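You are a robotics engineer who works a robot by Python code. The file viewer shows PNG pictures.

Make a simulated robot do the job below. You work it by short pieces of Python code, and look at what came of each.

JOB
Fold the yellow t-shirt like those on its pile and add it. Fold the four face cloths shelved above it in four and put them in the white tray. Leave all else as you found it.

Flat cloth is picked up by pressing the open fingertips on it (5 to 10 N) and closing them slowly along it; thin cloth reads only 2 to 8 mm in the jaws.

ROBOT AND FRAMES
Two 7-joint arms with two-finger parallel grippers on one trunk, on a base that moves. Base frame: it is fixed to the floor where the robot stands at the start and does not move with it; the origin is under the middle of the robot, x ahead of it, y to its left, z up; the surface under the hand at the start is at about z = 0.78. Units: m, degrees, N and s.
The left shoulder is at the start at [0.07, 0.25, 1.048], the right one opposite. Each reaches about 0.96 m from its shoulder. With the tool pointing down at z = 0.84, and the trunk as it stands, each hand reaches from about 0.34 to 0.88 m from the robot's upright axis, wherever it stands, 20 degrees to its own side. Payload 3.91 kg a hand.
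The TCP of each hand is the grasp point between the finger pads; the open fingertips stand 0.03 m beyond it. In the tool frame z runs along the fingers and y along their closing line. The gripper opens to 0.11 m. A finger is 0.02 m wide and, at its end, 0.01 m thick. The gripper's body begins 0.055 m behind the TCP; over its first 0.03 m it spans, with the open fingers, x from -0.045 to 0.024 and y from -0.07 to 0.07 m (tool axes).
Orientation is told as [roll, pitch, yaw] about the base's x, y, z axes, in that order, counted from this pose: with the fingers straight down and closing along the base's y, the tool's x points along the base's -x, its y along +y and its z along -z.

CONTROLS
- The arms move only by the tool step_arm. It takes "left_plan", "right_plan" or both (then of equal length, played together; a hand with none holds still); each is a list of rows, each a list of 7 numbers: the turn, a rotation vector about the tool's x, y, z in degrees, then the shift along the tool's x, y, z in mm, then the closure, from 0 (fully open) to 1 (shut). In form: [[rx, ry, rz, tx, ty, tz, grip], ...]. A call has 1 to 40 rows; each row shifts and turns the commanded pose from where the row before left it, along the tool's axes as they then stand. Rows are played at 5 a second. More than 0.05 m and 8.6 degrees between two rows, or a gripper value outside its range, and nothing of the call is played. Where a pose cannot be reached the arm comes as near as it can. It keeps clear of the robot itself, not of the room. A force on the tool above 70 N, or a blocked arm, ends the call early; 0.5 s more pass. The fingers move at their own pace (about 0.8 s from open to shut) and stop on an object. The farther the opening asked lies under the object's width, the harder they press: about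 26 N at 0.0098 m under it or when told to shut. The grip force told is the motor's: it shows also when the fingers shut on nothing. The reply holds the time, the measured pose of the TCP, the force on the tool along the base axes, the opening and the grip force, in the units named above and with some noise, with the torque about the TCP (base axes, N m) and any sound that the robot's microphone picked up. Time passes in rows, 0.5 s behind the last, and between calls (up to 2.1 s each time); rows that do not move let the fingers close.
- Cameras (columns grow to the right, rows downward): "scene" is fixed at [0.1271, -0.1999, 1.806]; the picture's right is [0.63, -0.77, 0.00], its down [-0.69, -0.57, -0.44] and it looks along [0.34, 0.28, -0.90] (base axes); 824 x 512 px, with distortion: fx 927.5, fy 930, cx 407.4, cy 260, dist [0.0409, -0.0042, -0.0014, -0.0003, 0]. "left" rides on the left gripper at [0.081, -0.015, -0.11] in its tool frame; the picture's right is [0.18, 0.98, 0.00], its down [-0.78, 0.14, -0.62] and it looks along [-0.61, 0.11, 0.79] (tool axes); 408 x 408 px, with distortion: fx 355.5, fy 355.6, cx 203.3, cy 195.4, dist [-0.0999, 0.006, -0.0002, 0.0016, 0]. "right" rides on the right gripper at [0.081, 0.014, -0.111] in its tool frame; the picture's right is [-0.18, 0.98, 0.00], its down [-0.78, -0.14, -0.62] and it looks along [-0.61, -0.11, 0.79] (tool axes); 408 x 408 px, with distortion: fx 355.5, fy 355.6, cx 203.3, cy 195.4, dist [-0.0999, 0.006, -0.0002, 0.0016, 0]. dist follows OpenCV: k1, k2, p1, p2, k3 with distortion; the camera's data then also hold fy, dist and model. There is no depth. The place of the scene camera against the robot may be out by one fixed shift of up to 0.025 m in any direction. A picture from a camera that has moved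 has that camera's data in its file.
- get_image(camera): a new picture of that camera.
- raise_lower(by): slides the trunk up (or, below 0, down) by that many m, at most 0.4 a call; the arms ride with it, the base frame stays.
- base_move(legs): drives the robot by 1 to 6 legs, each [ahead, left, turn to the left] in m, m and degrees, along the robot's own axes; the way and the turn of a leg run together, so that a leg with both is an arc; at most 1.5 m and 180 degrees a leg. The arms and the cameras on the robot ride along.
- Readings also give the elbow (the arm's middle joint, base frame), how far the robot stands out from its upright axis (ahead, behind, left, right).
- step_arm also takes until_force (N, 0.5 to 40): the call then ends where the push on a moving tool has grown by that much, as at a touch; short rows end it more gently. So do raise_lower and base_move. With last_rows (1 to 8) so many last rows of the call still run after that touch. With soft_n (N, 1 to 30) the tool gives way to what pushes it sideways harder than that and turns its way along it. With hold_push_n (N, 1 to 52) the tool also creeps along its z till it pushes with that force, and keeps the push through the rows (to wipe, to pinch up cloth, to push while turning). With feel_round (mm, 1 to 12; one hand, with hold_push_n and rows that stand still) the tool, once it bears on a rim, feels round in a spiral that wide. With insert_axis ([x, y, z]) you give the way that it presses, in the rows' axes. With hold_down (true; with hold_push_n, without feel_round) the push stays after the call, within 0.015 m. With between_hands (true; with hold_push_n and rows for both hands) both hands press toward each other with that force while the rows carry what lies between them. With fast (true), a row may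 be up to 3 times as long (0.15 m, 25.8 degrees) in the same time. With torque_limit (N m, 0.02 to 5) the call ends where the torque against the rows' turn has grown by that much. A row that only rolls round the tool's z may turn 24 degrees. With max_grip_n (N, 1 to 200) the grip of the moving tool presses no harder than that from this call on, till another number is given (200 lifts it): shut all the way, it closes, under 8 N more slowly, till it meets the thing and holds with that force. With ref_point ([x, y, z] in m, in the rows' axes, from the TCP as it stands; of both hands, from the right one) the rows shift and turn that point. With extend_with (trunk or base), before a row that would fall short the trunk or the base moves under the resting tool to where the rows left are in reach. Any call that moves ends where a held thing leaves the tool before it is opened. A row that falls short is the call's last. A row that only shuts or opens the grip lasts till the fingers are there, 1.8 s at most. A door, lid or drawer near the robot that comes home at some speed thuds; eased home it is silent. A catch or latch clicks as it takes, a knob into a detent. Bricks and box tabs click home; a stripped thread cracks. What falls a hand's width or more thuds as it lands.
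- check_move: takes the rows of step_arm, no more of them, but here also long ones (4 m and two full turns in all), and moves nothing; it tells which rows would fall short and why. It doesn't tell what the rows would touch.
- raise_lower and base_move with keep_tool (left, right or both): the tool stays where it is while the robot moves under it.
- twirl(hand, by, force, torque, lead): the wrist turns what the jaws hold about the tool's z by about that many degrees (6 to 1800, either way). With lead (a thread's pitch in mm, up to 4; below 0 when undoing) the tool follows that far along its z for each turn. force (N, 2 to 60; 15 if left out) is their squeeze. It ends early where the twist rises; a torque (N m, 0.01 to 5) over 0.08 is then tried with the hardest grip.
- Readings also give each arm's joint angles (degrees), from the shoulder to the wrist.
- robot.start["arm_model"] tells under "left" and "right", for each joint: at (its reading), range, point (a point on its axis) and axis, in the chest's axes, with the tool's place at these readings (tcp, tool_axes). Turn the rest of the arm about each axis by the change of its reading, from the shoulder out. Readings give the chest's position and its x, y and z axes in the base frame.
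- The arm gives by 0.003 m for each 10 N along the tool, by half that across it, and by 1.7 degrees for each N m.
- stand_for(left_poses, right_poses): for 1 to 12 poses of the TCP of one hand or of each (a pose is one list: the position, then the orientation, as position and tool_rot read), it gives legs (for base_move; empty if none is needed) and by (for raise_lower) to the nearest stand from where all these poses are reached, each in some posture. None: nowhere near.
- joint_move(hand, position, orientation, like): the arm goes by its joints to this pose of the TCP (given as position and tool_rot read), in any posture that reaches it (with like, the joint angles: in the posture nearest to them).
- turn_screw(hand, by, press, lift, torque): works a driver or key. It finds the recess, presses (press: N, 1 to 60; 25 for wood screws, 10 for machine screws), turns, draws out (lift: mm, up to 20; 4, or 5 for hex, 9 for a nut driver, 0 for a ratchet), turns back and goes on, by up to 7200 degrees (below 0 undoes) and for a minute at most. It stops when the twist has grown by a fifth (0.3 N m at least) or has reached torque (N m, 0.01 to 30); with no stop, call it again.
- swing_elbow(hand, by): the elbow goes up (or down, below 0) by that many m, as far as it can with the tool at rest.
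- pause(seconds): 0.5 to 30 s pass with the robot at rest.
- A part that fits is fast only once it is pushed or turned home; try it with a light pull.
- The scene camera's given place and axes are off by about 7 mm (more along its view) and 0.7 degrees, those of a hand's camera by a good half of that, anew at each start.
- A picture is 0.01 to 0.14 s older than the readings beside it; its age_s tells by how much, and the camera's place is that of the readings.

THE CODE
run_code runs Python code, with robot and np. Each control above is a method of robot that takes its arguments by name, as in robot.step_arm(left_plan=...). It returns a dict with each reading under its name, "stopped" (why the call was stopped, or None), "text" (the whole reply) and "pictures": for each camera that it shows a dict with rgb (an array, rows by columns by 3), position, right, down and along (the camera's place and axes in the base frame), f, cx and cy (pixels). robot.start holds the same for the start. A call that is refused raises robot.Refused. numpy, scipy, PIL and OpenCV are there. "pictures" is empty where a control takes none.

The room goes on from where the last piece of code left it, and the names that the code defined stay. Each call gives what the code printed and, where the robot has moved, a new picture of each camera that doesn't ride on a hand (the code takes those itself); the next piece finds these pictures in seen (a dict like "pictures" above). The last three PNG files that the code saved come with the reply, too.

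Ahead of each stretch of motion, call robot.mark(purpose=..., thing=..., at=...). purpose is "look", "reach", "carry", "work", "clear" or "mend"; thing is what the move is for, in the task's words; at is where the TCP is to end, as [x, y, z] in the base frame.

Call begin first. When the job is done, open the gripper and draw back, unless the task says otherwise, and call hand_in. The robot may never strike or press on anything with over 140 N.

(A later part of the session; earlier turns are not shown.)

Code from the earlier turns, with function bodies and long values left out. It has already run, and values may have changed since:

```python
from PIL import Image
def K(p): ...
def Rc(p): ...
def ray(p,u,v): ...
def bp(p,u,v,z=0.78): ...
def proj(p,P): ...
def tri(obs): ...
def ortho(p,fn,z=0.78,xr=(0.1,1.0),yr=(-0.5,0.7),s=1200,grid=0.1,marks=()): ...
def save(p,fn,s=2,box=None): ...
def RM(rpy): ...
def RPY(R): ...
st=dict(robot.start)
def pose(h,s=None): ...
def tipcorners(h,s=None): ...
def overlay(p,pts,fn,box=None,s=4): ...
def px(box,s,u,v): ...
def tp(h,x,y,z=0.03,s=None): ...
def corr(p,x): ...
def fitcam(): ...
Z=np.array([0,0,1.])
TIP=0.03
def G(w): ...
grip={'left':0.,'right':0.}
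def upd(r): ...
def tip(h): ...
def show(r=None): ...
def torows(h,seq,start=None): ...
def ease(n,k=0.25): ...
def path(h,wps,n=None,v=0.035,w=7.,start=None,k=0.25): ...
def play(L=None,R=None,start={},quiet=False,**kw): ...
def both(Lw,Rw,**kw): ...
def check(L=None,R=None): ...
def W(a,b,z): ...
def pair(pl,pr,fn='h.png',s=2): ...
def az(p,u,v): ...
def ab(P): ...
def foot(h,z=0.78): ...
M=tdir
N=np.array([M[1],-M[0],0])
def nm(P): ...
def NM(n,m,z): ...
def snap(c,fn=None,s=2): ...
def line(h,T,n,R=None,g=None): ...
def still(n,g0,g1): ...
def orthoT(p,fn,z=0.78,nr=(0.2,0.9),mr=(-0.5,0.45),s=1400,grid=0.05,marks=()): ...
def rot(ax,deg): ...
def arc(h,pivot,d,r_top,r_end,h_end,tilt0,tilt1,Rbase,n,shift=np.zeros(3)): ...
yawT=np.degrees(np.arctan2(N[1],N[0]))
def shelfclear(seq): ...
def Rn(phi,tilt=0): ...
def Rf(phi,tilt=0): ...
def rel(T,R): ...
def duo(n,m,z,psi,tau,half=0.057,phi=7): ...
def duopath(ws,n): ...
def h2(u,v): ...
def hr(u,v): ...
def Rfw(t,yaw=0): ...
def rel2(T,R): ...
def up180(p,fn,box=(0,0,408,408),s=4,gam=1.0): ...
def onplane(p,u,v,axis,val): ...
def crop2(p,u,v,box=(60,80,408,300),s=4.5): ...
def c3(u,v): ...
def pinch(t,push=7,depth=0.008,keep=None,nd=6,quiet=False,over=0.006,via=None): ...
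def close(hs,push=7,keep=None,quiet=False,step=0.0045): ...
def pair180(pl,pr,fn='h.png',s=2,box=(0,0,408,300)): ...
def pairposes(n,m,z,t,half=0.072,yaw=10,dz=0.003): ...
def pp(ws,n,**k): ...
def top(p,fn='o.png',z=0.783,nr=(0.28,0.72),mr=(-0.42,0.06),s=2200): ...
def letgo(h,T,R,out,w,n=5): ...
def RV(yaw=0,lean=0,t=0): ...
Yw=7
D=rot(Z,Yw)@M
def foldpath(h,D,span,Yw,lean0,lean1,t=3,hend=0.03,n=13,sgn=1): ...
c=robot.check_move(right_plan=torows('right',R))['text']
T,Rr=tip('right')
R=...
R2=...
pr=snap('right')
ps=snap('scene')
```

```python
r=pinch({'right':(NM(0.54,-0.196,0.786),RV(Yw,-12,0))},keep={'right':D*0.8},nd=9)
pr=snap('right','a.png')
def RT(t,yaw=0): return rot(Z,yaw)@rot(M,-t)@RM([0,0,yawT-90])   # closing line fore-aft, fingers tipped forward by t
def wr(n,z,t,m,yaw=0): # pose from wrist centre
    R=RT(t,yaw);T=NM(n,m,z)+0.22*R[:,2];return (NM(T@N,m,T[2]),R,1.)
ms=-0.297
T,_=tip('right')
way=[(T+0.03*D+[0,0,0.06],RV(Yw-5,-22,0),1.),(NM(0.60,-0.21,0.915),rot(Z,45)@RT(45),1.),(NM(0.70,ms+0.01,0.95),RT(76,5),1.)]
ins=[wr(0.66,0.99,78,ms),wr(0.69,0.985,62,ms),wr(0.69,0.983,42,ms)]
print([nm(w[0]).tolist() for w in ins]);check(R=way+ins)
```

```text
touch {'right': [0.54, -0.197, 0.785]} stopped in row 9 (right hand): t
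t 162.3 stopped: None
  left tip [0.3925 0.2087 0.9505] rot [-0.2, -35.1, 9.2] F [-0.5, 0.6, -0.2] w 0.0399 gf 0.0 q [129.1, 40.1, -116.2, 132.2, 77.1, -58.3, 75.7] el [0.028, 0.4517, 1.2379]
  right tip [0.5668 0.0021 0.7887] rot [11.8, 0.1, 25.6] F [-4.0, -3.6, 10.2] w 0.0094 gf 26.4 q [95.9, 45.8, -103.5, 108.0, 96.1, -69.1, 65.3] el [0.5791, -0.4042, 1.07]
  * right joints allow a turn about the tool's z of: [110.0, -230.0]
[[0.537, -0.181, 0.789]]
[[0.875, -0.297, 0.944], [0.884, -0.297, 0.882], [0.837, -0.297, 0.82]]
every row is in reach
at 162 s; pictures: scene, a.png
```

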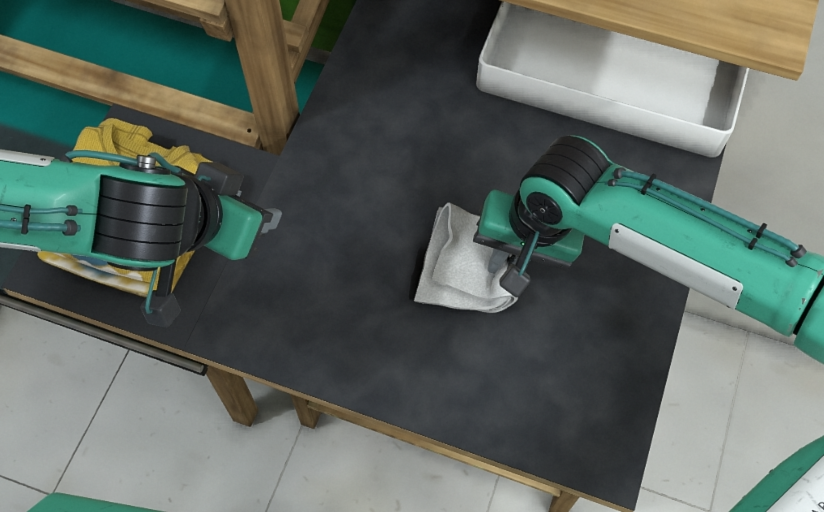

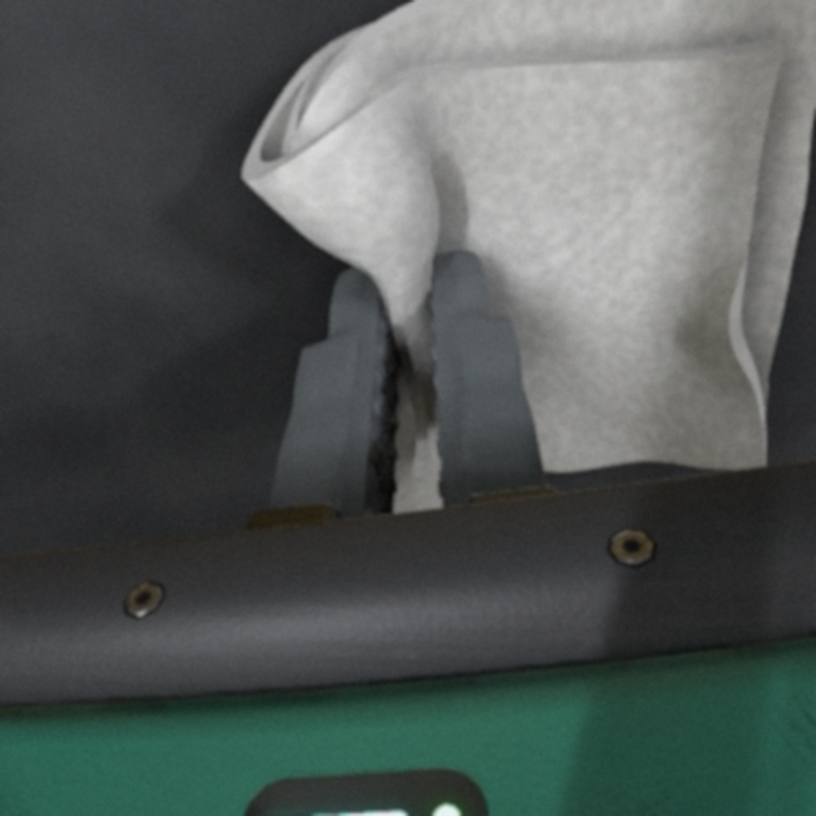

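```python
R=path('right',way,n=22)
print(shelfclear(R));robot.mark(purpose='carry',thing='folded white face cloth into the white tray',at=NM(0.82,ms,0.843).tolist())
r=play(R=R);pr=snap('right');pl=snap('left');pair180(pl,pr,box=(0,0,408,300));ps=snap('scene');save(ps,'s.png',4,(450,0,824,280))
print(nm(np.array(st['right_elbow'])))
```

```text
0.049
t 167.7 stopped: None
  left tip [0.3932 0.2085 0.9502] rot [-0.2, -35.0, 9.2] F [-0.6, 0.6, 0.2] w 0.0399 gf 0.1 q [129.1, 40.1, -116.3, 132.3, 77.0, -58.2, 75.8] el [0.0281, 0.4518, 1.2392]
  right tip [ 0.7564 -0.0449  0.9459] rot [76.1, 0.2, -66.0] F [0.0, -0.1, 0.3] w 0.0092 gf 25.9 q [73.0, 60.2, -77.1, 120.9, 7.9, -67.5, 171.4] el [0.5391, -0.5029, 0.9867]
  * right joints allow a turn about the tool's z of: [90.0, -360.0]
[ 0.348 -0.65   0.987]
at 168 s; pictures: scene, h.png, s.png
```

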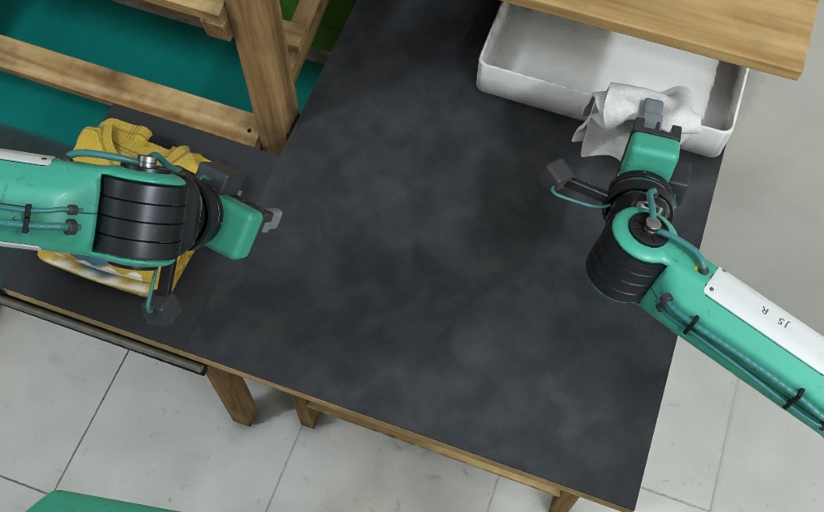

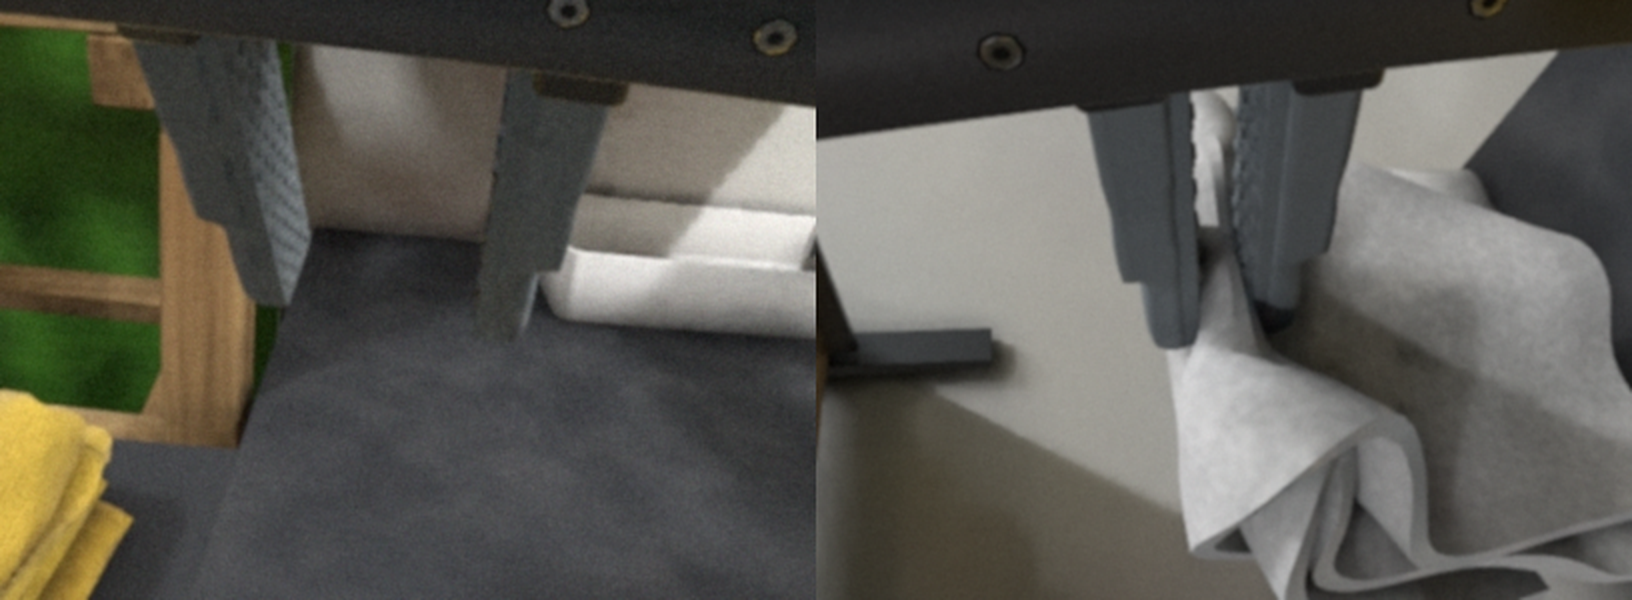

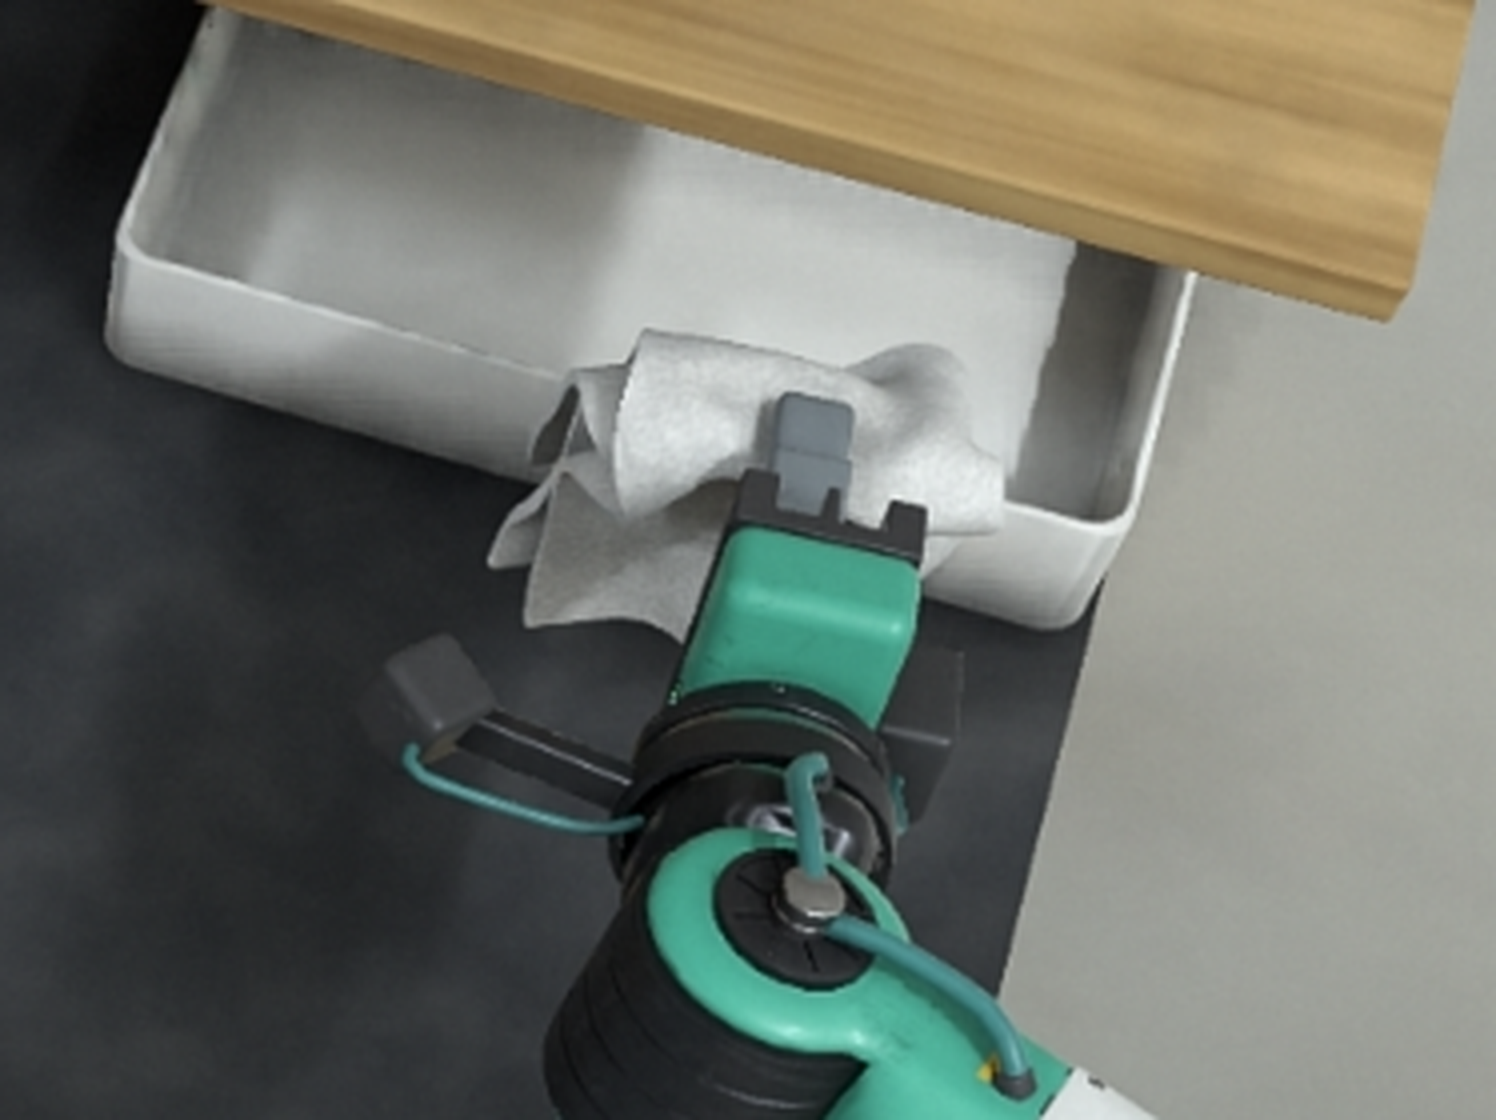

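```python
for uv in[(525,625),(488,565),(533,462),(643,330),(628,522)]:
    u,v=450+uv[0]/4-.5,uv[1]/4-.5
    print(uv,[nm(bp(ps,u,v,z)).tolist() for z in(0.81,0.84,0.87,0.93)])
def hp(u,v,side): return (408-(u-816*side)/2-.5,300-v/2-.5)
for uv in[(1190,552),(1372,420),(1632,520),(1610,290),(1590,240)]:
    print(uv,[nm(onplane(pr,*hp(*uv,1),M,m)).tolist() for m in(-0.22,-0.24,-0.30)])
save(pr,'a.png',3);print(nm(pr['position']))
print('tray rim from left cam',[nm(bp(pl,*hp(*uv,0),0.845)).tolist() for uv in[(575,252),(800,268),(590,193),(800,212)]],nm(bp(pl,*hp(570,320,0),0.783)))
```

```text
(525, 625) [[0.71, -0.228, 0.81], [0.689, -0.229, 0.84], [0.669, -0.229, 0.87], [0.629, -0.23, 0.93]]
(488, 565) [[0.727, -0.212, 0.81], [0.706, -0.212, 0.84], [0.686, -0.213, 0.87], [0.644, -0.215, 0.93]]
(533, 462) [[0.769, -0.215, 0.81], [0.747, -0.215, 0.84], [0.725, -0.216, 0.87], [0.681, -0.218, 0.93]]
(643, 330) [[0.831, -0.235, 0.81], [0.807, -0.235, 0.84], [0.783, -0.235, 0.87], [0.736, -0.235, 0.93]]
(628, 522) [[0.757, -0.249, 0.81], [0.736, -0.249, 0.84], [0.714, -0.248, 0.87], [0.671, -0.248, 0.93]]
(1190, 552) [[0.571, -0.22, 0.99], [0.732, -0.24, 0.952], [1.216, -0.3, 0.837]]
(1372, 420) [[0.565, -0.22, 0.99], [0.637, -0.24, 0.95], [0.852, -0.3, 0.831]]
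(1632, 520) [[0.582, -0.22, 0.971], [0.921, -0.24, 0.636], [1.939, -0.3, -0.367]]
(1610, 290) [[0.563, -0.22, 0.989], [0.604, -0.24, 0.941], [0.728, -0.3, 0.797]]
(1590, 240) [[0.563, -0.22, 0.99], [0.596, -0.24, 0.951], [0.695, -0.3, 0.834]]
[ 0.561 -0.219  0.992]
tray rim from left cam [[0.767, -0.075, 0.845], [0.775, -0.258, 0.845], [0.939, -0.133, 0.845], [0.946, -0.359, 0.845]] [ 0.783 -0.086  0.783]
at 168 s; pictures: a.png
```

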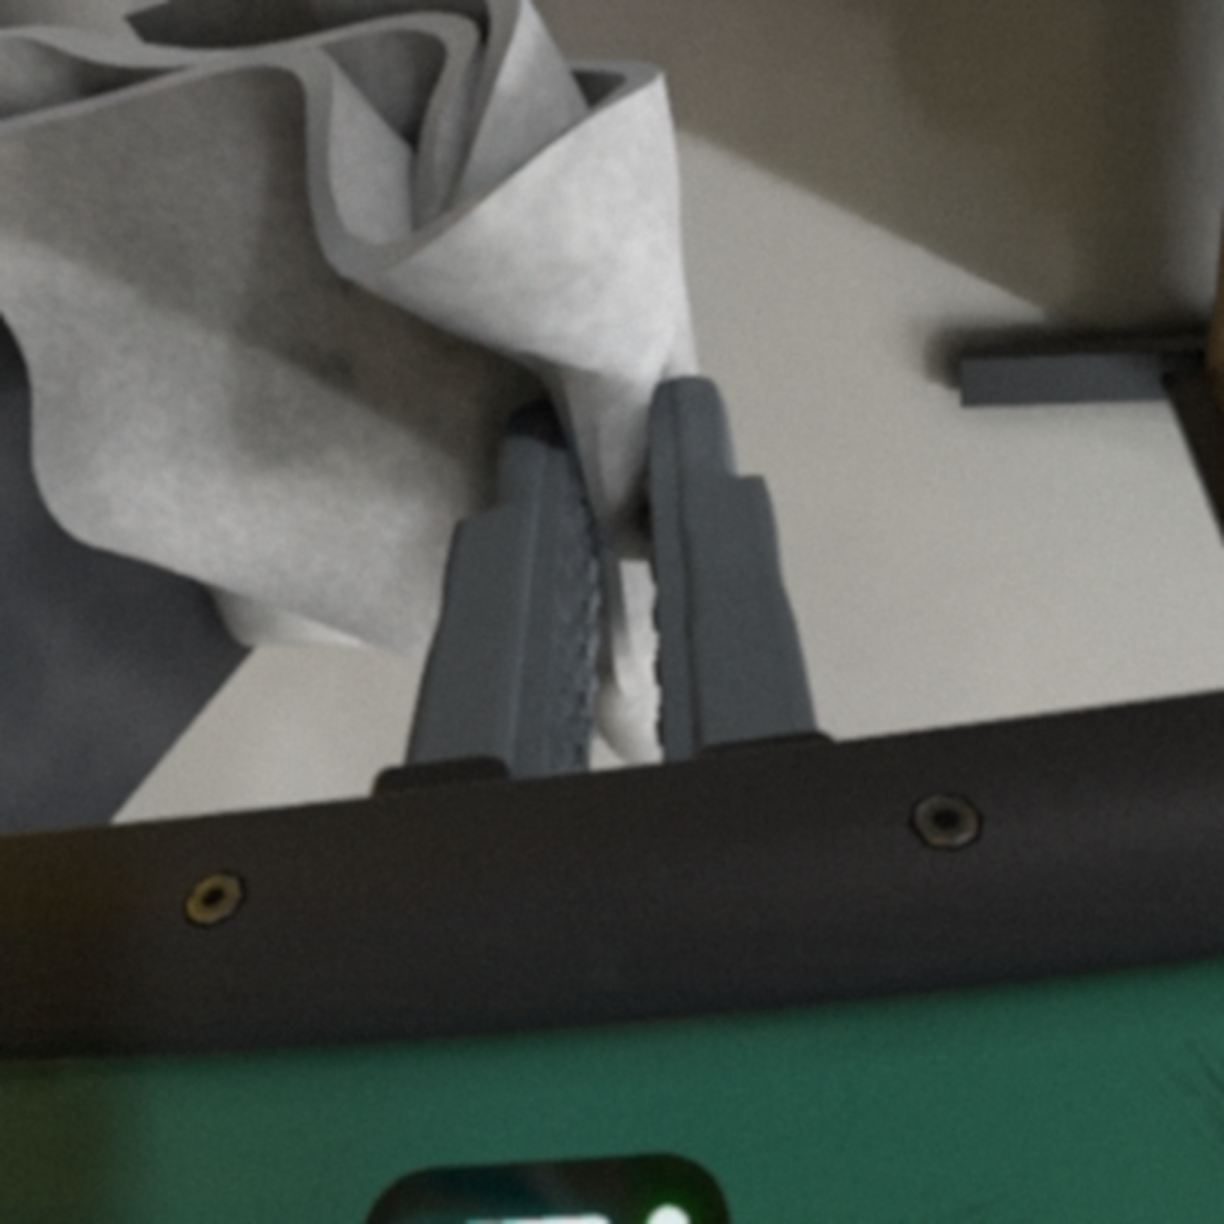

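```python
ms=-0.305
R=path('right',[(NM(0.76,-0.296,0.972),RT(81,3),1.),(NM(0.88,ms,0.968),RT(81,1),1.),(NM(0.914,ms,0.945),RT(77),1.),(NM(0.910,ms,0.903),RT(69),1.),(NM(0.875,ms,0.865),RT(57),1.),(NM(0.848,ms,0.84),RT(47),1.)],n=20)
c=robot.check_move(right_plan=torows('right',R))['text'];print(c)
if 'every row' in c:
    r=play(R=R);pr=snap('right','a.png');ps=snap('scene');save(ps,'s.png',4,(450,0,824,280));print(nm(np.array(st['right_elbow'])))
```

```text
every row is in reach
t 173.0 stopped: None
  left tip [0.3931 0.2086 0.9502] rot [-0.2, -35.0, 9.2] F [-0.8, 0.4, 0.1] w 0.0399 gf 0.0 q [129.2, 40.2, -116.3, 132.4, 77.0, -58.3, 75.9] el [0.0281, 0.4518, 1.2392]
  right tip [ 0.9004 -0.0155  0.8401] rot [47.1, -0.2, -71.4] F [0.1, -0.2, 0.1] w 0.0088 gf 25.6 q [64.9, 40.6, -56.8, 81.2, 34.6, -68.5, 137.4] el [0.564, -0.384, 0.9221]
  * right joints allow a turn about the tool's z of: [100.0, -340.0]
[ 0.41  -0.545  0.922]
at 173 s; pictures: scene, a.png, s.png
```

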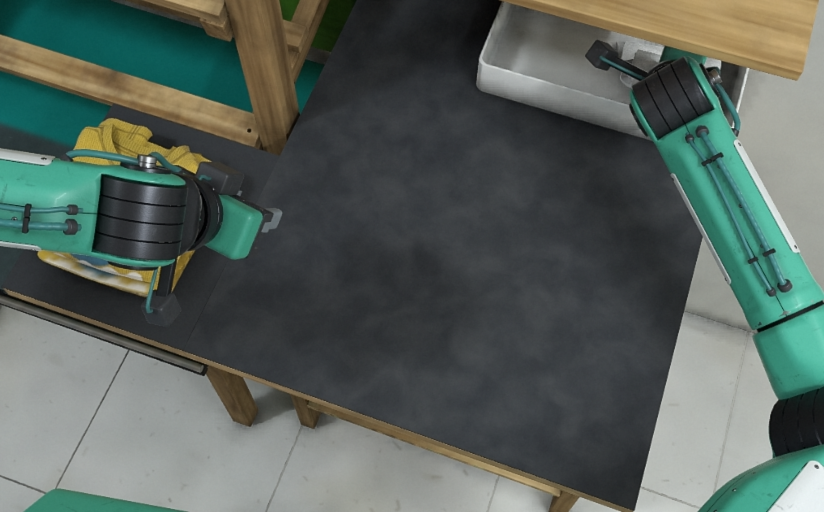

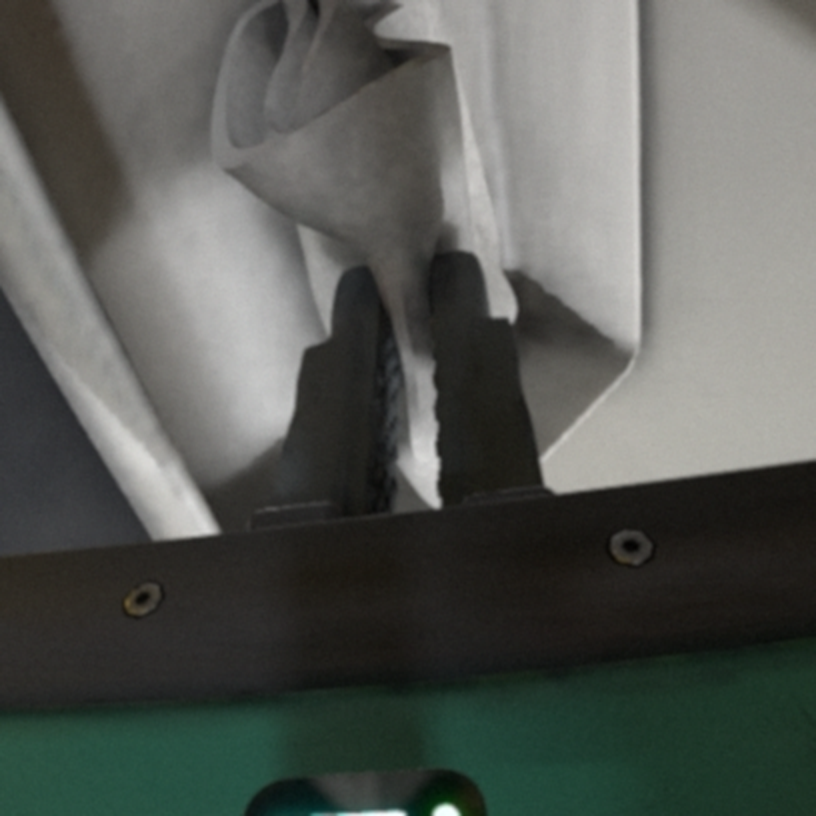

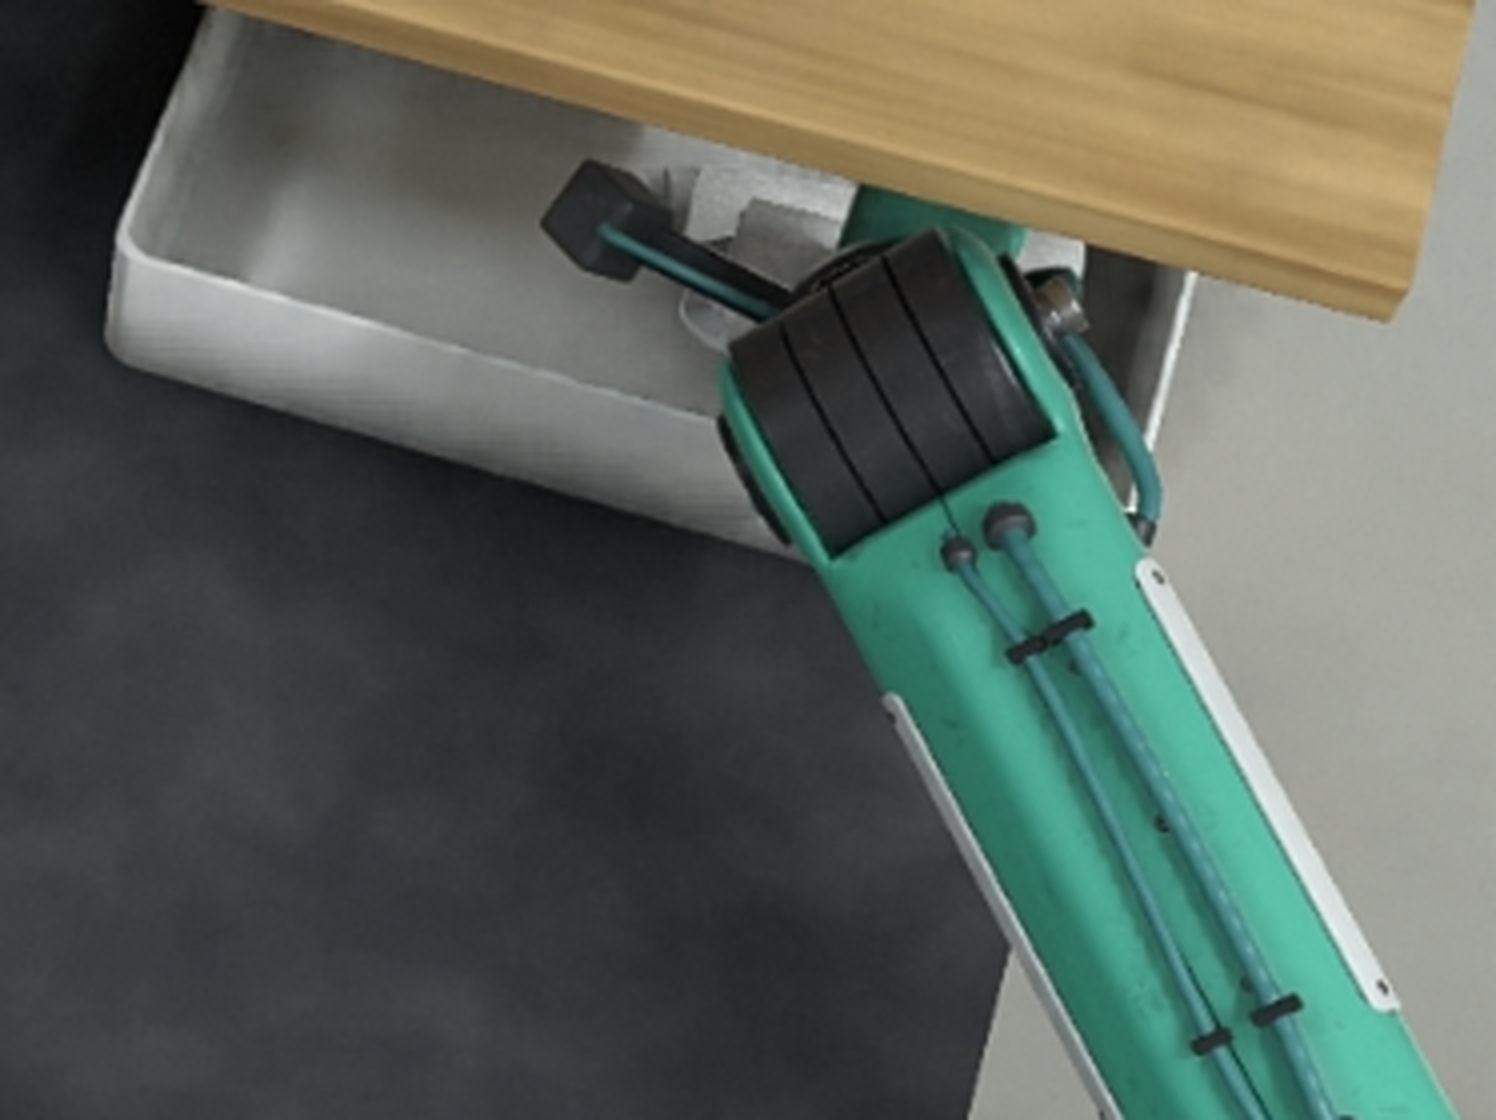

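```python
def nz_line(p,u,v):
    o,d=ray(p,u,v);return np.array([o@N,o[2]]),np.array([d@N,d[2]])
def isect(a,b):
    t=np.linalg.solve(np.array([a[1],-b[1]]).T,b[0]-a[0]);return (a[0]+a[1]*t[0]).round(4)
sr=nz_line(ps,450+500/4-.5,355/4-.5)
print('front rim',isect(sr,nz_line(pr,*h2(110,335))),isect(sr,nz_line(pr,*h2(205,515))))
for z in(0.84,0.845): print('back rim',nm(bp(pr,*h2(640,150),z)),nm(bp(pr,*h2(637,350),z)))
print('back floor edge',nm(bp(pr,*h2(500,150),0.787)))
print(nm(pr['position']))
Image.fromarray(pr['rgb']).crop((0,0,408,290)).rotate(-47,expand=True).resize((1400,1400),Image.LANCZOS).transpose(Image.ROTATE_180).save('a.png')
```

```text
front rim [0.7806 0.8431] [0.7809 0.8428]
back rim [ 0.951 -0.311  0.84 ] [ 0.951 -0.388  0.84 ]
back rim [ 0.942 -0.307  0.845] [ 0.942 -0.381  0.845]
back floor edge [ 0.948 -0.317  0.787]
[ 0.753 -0.224  0.945]
at 173 s; pictures: a.png
```

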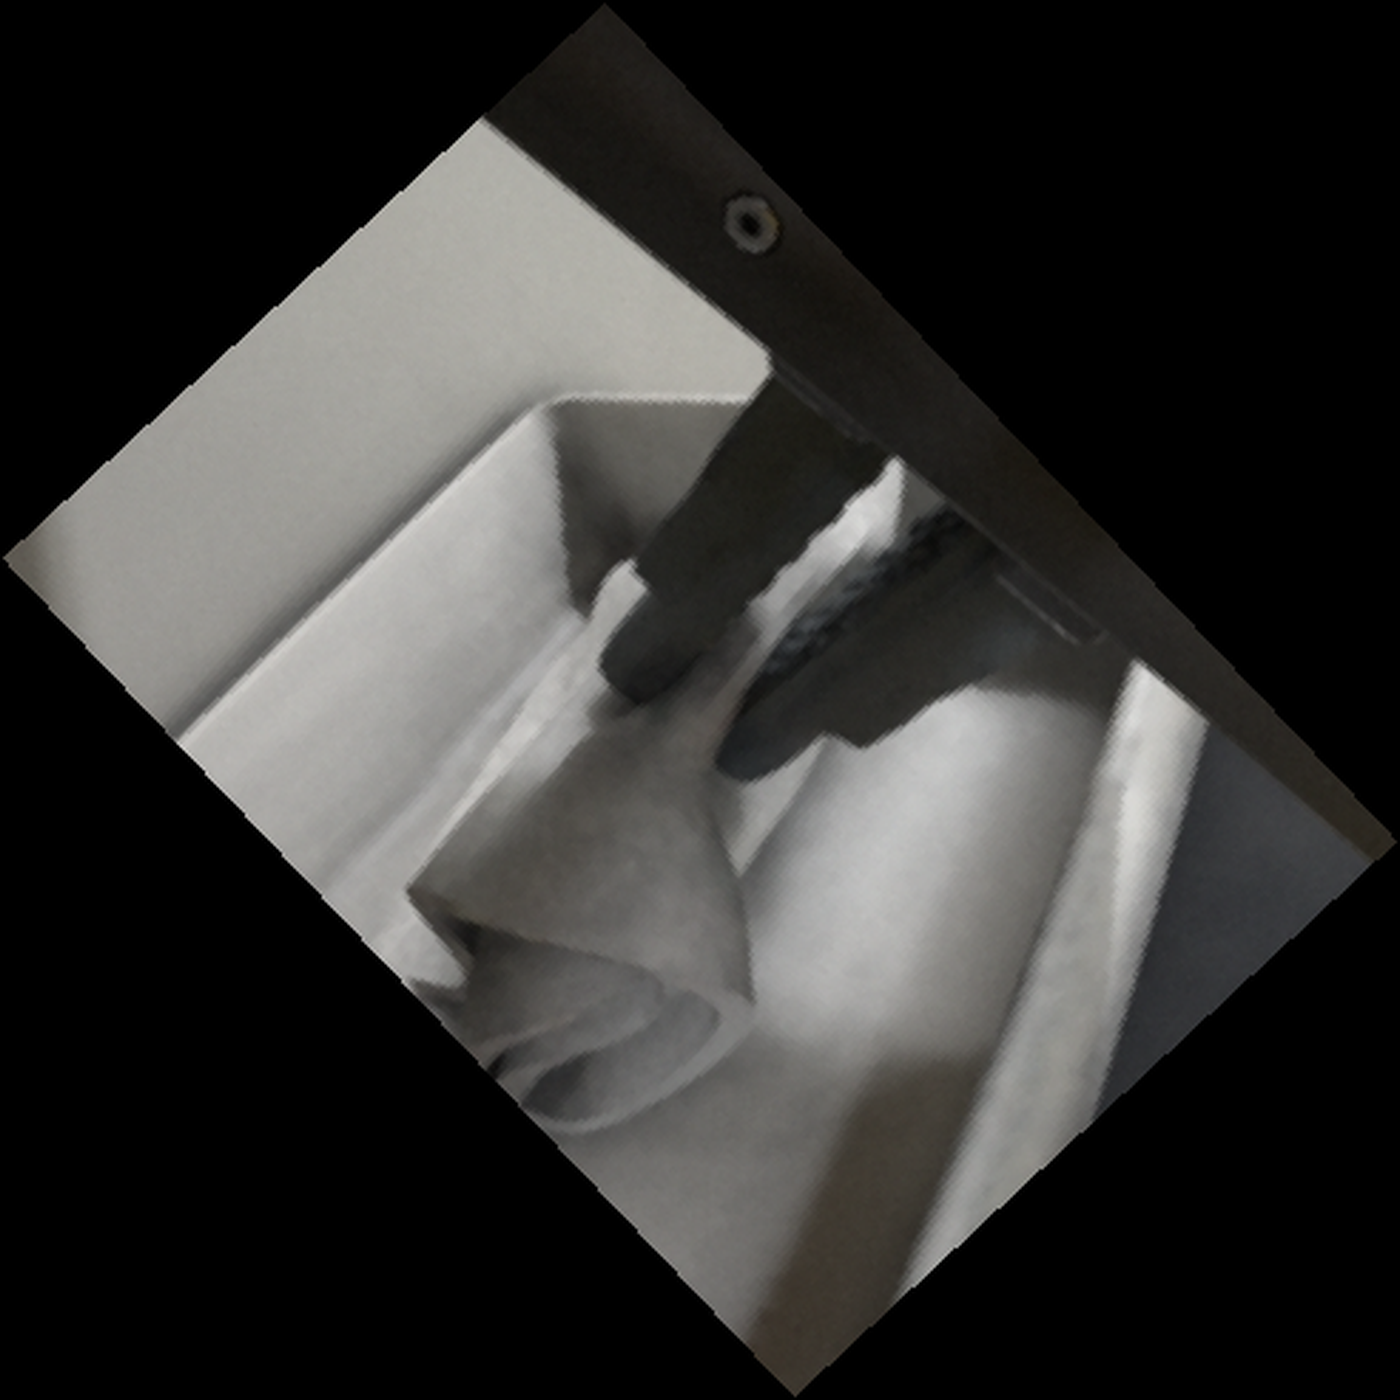

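```python
Rr=RT(39);T=NM(0.831,ms,0.831);yv=Rr[:,1]*np.sign(Rr[2,1])
R=path('right',[(T,Rr,1.)],n=4)+[(T+yv*0.004,Rr,G(0.017)),(T+yv*0.008,Rr,G(0.025)),(T+yv*0.010-0.004*Rr[:,2],Rr,G(0.028))]
r=play(R=R)
robot.mark(purpose='clear',thing='folded white face cloth in the tray',at=NM(0.70,ms,0.93).tolist())
R=path('right',[(NM(0.825,ms,0.865),RT(52),None),(NM(0.79,ms,0.90),RT(64),None),(NM(0.68,ms,0.935),RT(66,12),None)],n=9)
r=play(R=R);pr=snap('right','a.png');ps=snap('scene');save(ps,'s.png',4,(450,0,824,280))
```

```text
t 174.7 stopped: None
  left tip [0.3931 0.2085 0.9503] rot [-0.2, -35.0, 9.2] F [-0.8, 0.6, 0.1] w 0.0399 gf 0.1 q [129.2, 40.2, -116.3, 132.4, 77.0, -58.3, 75.9] el [0.0281, 0.4518, 1.2392]
  right tip [ 0.8904 -0.0189  0.8404] rot [38.8, 0.2, -71.1] F [-0.1, -0.2, 0.1] w 0.0282 gf 0.1 q [67.0, 39.4, -55.7, 78.4, 42.2, -75.0, 132.7] el [0.5679, -0.3733, 0.9311]
  * right joints allow a turn about the tool's z of: [100.0, -320.0]
t 177.0 stopped: None
  left tip [0.3933 0.2085 0.9501] rot [-0.2, -35.0, 9.2] F [-0.6, 0.4, 0.1] w 0.0399 gf 0.0 q [129.1, 40.1, -116.3, 132.2, 77.1, -58.2, 75.8] el [0.0281, 0.4521, 1.238]
  right tip [ 0.7415 -0.0696  0.935 ] rot [66.1, 0.0, -59.1] F [0.3, -0.2, 0.5] w 0.0281 gf 0.2 q [56.4, 63.0, -53.2, 122.9, 25.7, -64.1, 150.8] el [0.512, -0.532, 0.9461]
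  * right joints allow a turn about the tool's z of: [100.0, -360.0]
at 177 s; pictures: scene, a.png, s.png
```

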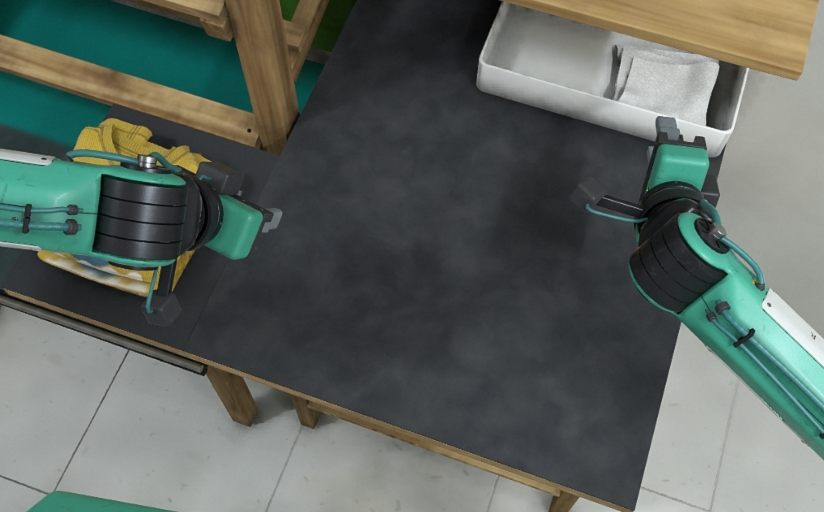

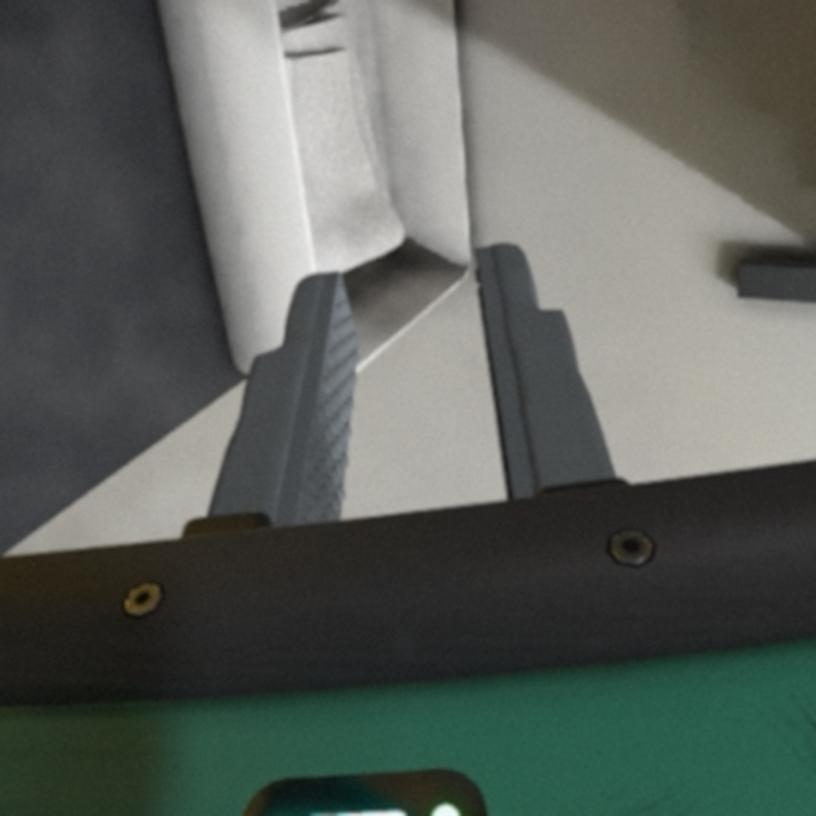

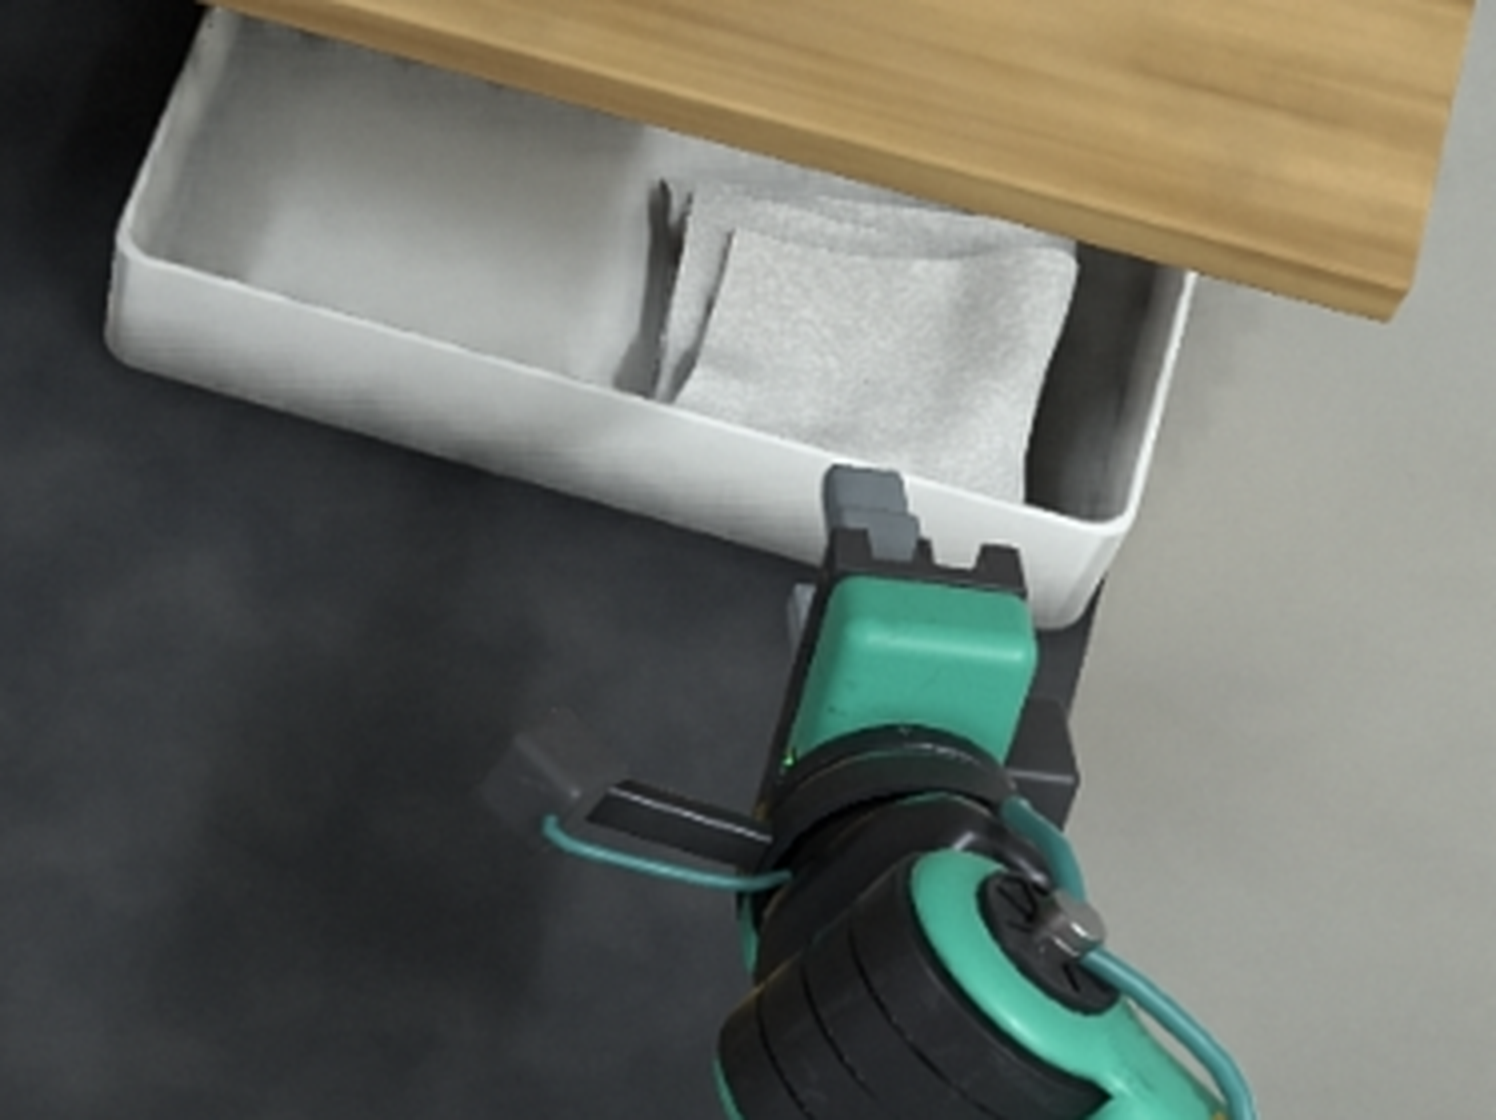

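```python
robot.mark(purpose='reach',thing='next face cloth on the shelf',at=NM(0.52,-0.27,1.25).tolist())
def toshelf(Lw,Rw):
    L,R=both(Lw,Rw);c=robot.check_move(left_plan=torows('left',L),right_plan=torows('right',R))['text'];print(c,len(L))
    if 'every row' in c: return play(L,R)
Lw=[(NM(0.46,0.03,1.10),Rfw(37,-5),G(0.07)),(NM(0.53,-0.02,1.235),Rfw(40,0),G(0.09))]
Rw=[(NM(0.575,-0.30,0.985),rot(Z,25)@RT(55),G(0.04)),(NM(0.52,-0.29,1.11),rot(Z,-25)@rot(N,25)@Rfw(35),G(0.07)),(NM(0.54,-0.27,1.235),Rfw(40,5),G(0.09))]
r=toshelf(Lw,Rw)
pl=snap('left');pr=snap('right');PL2,PR2=pl,pr
up180(pl,'a.png',(0,0,408,300),3.5,0.8);up180(pr,'b.png',(0,0,408,300),3.5,0.8)
```

```text
every row is in reach 20
t 182.3 stopped: None
  left tip [0.5079 0.1515 1.2354] rot [0.2, -40.0, 18.6] F [-0.5, 0.8, 0.2] w 0.0898 gf 0.0 q [142.9, 19.0, -101.4, 91.7, 105.0, -75.8, 61.0] el [0.081, 0.3289, 1.349]
  right tip [ 0.5988 -0.0816  1.2348] rot [-0.3, -39.8, 24.0] F [0.2, -0.4, 0.2] w 0.0891 gf 0.0 q [128.0, 48.6, -77.5, 107.4, 89.9, -104.9, 63.3] el [0.5209, -0.455, 1.22]
  * left joints allow a turn about the tool's z of: [230.0, -130.0]
  * right joints allow a turn about the tool's z of: [110.0, -230.0]
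at 182 s; pictures: scene, a.png, b.png
```

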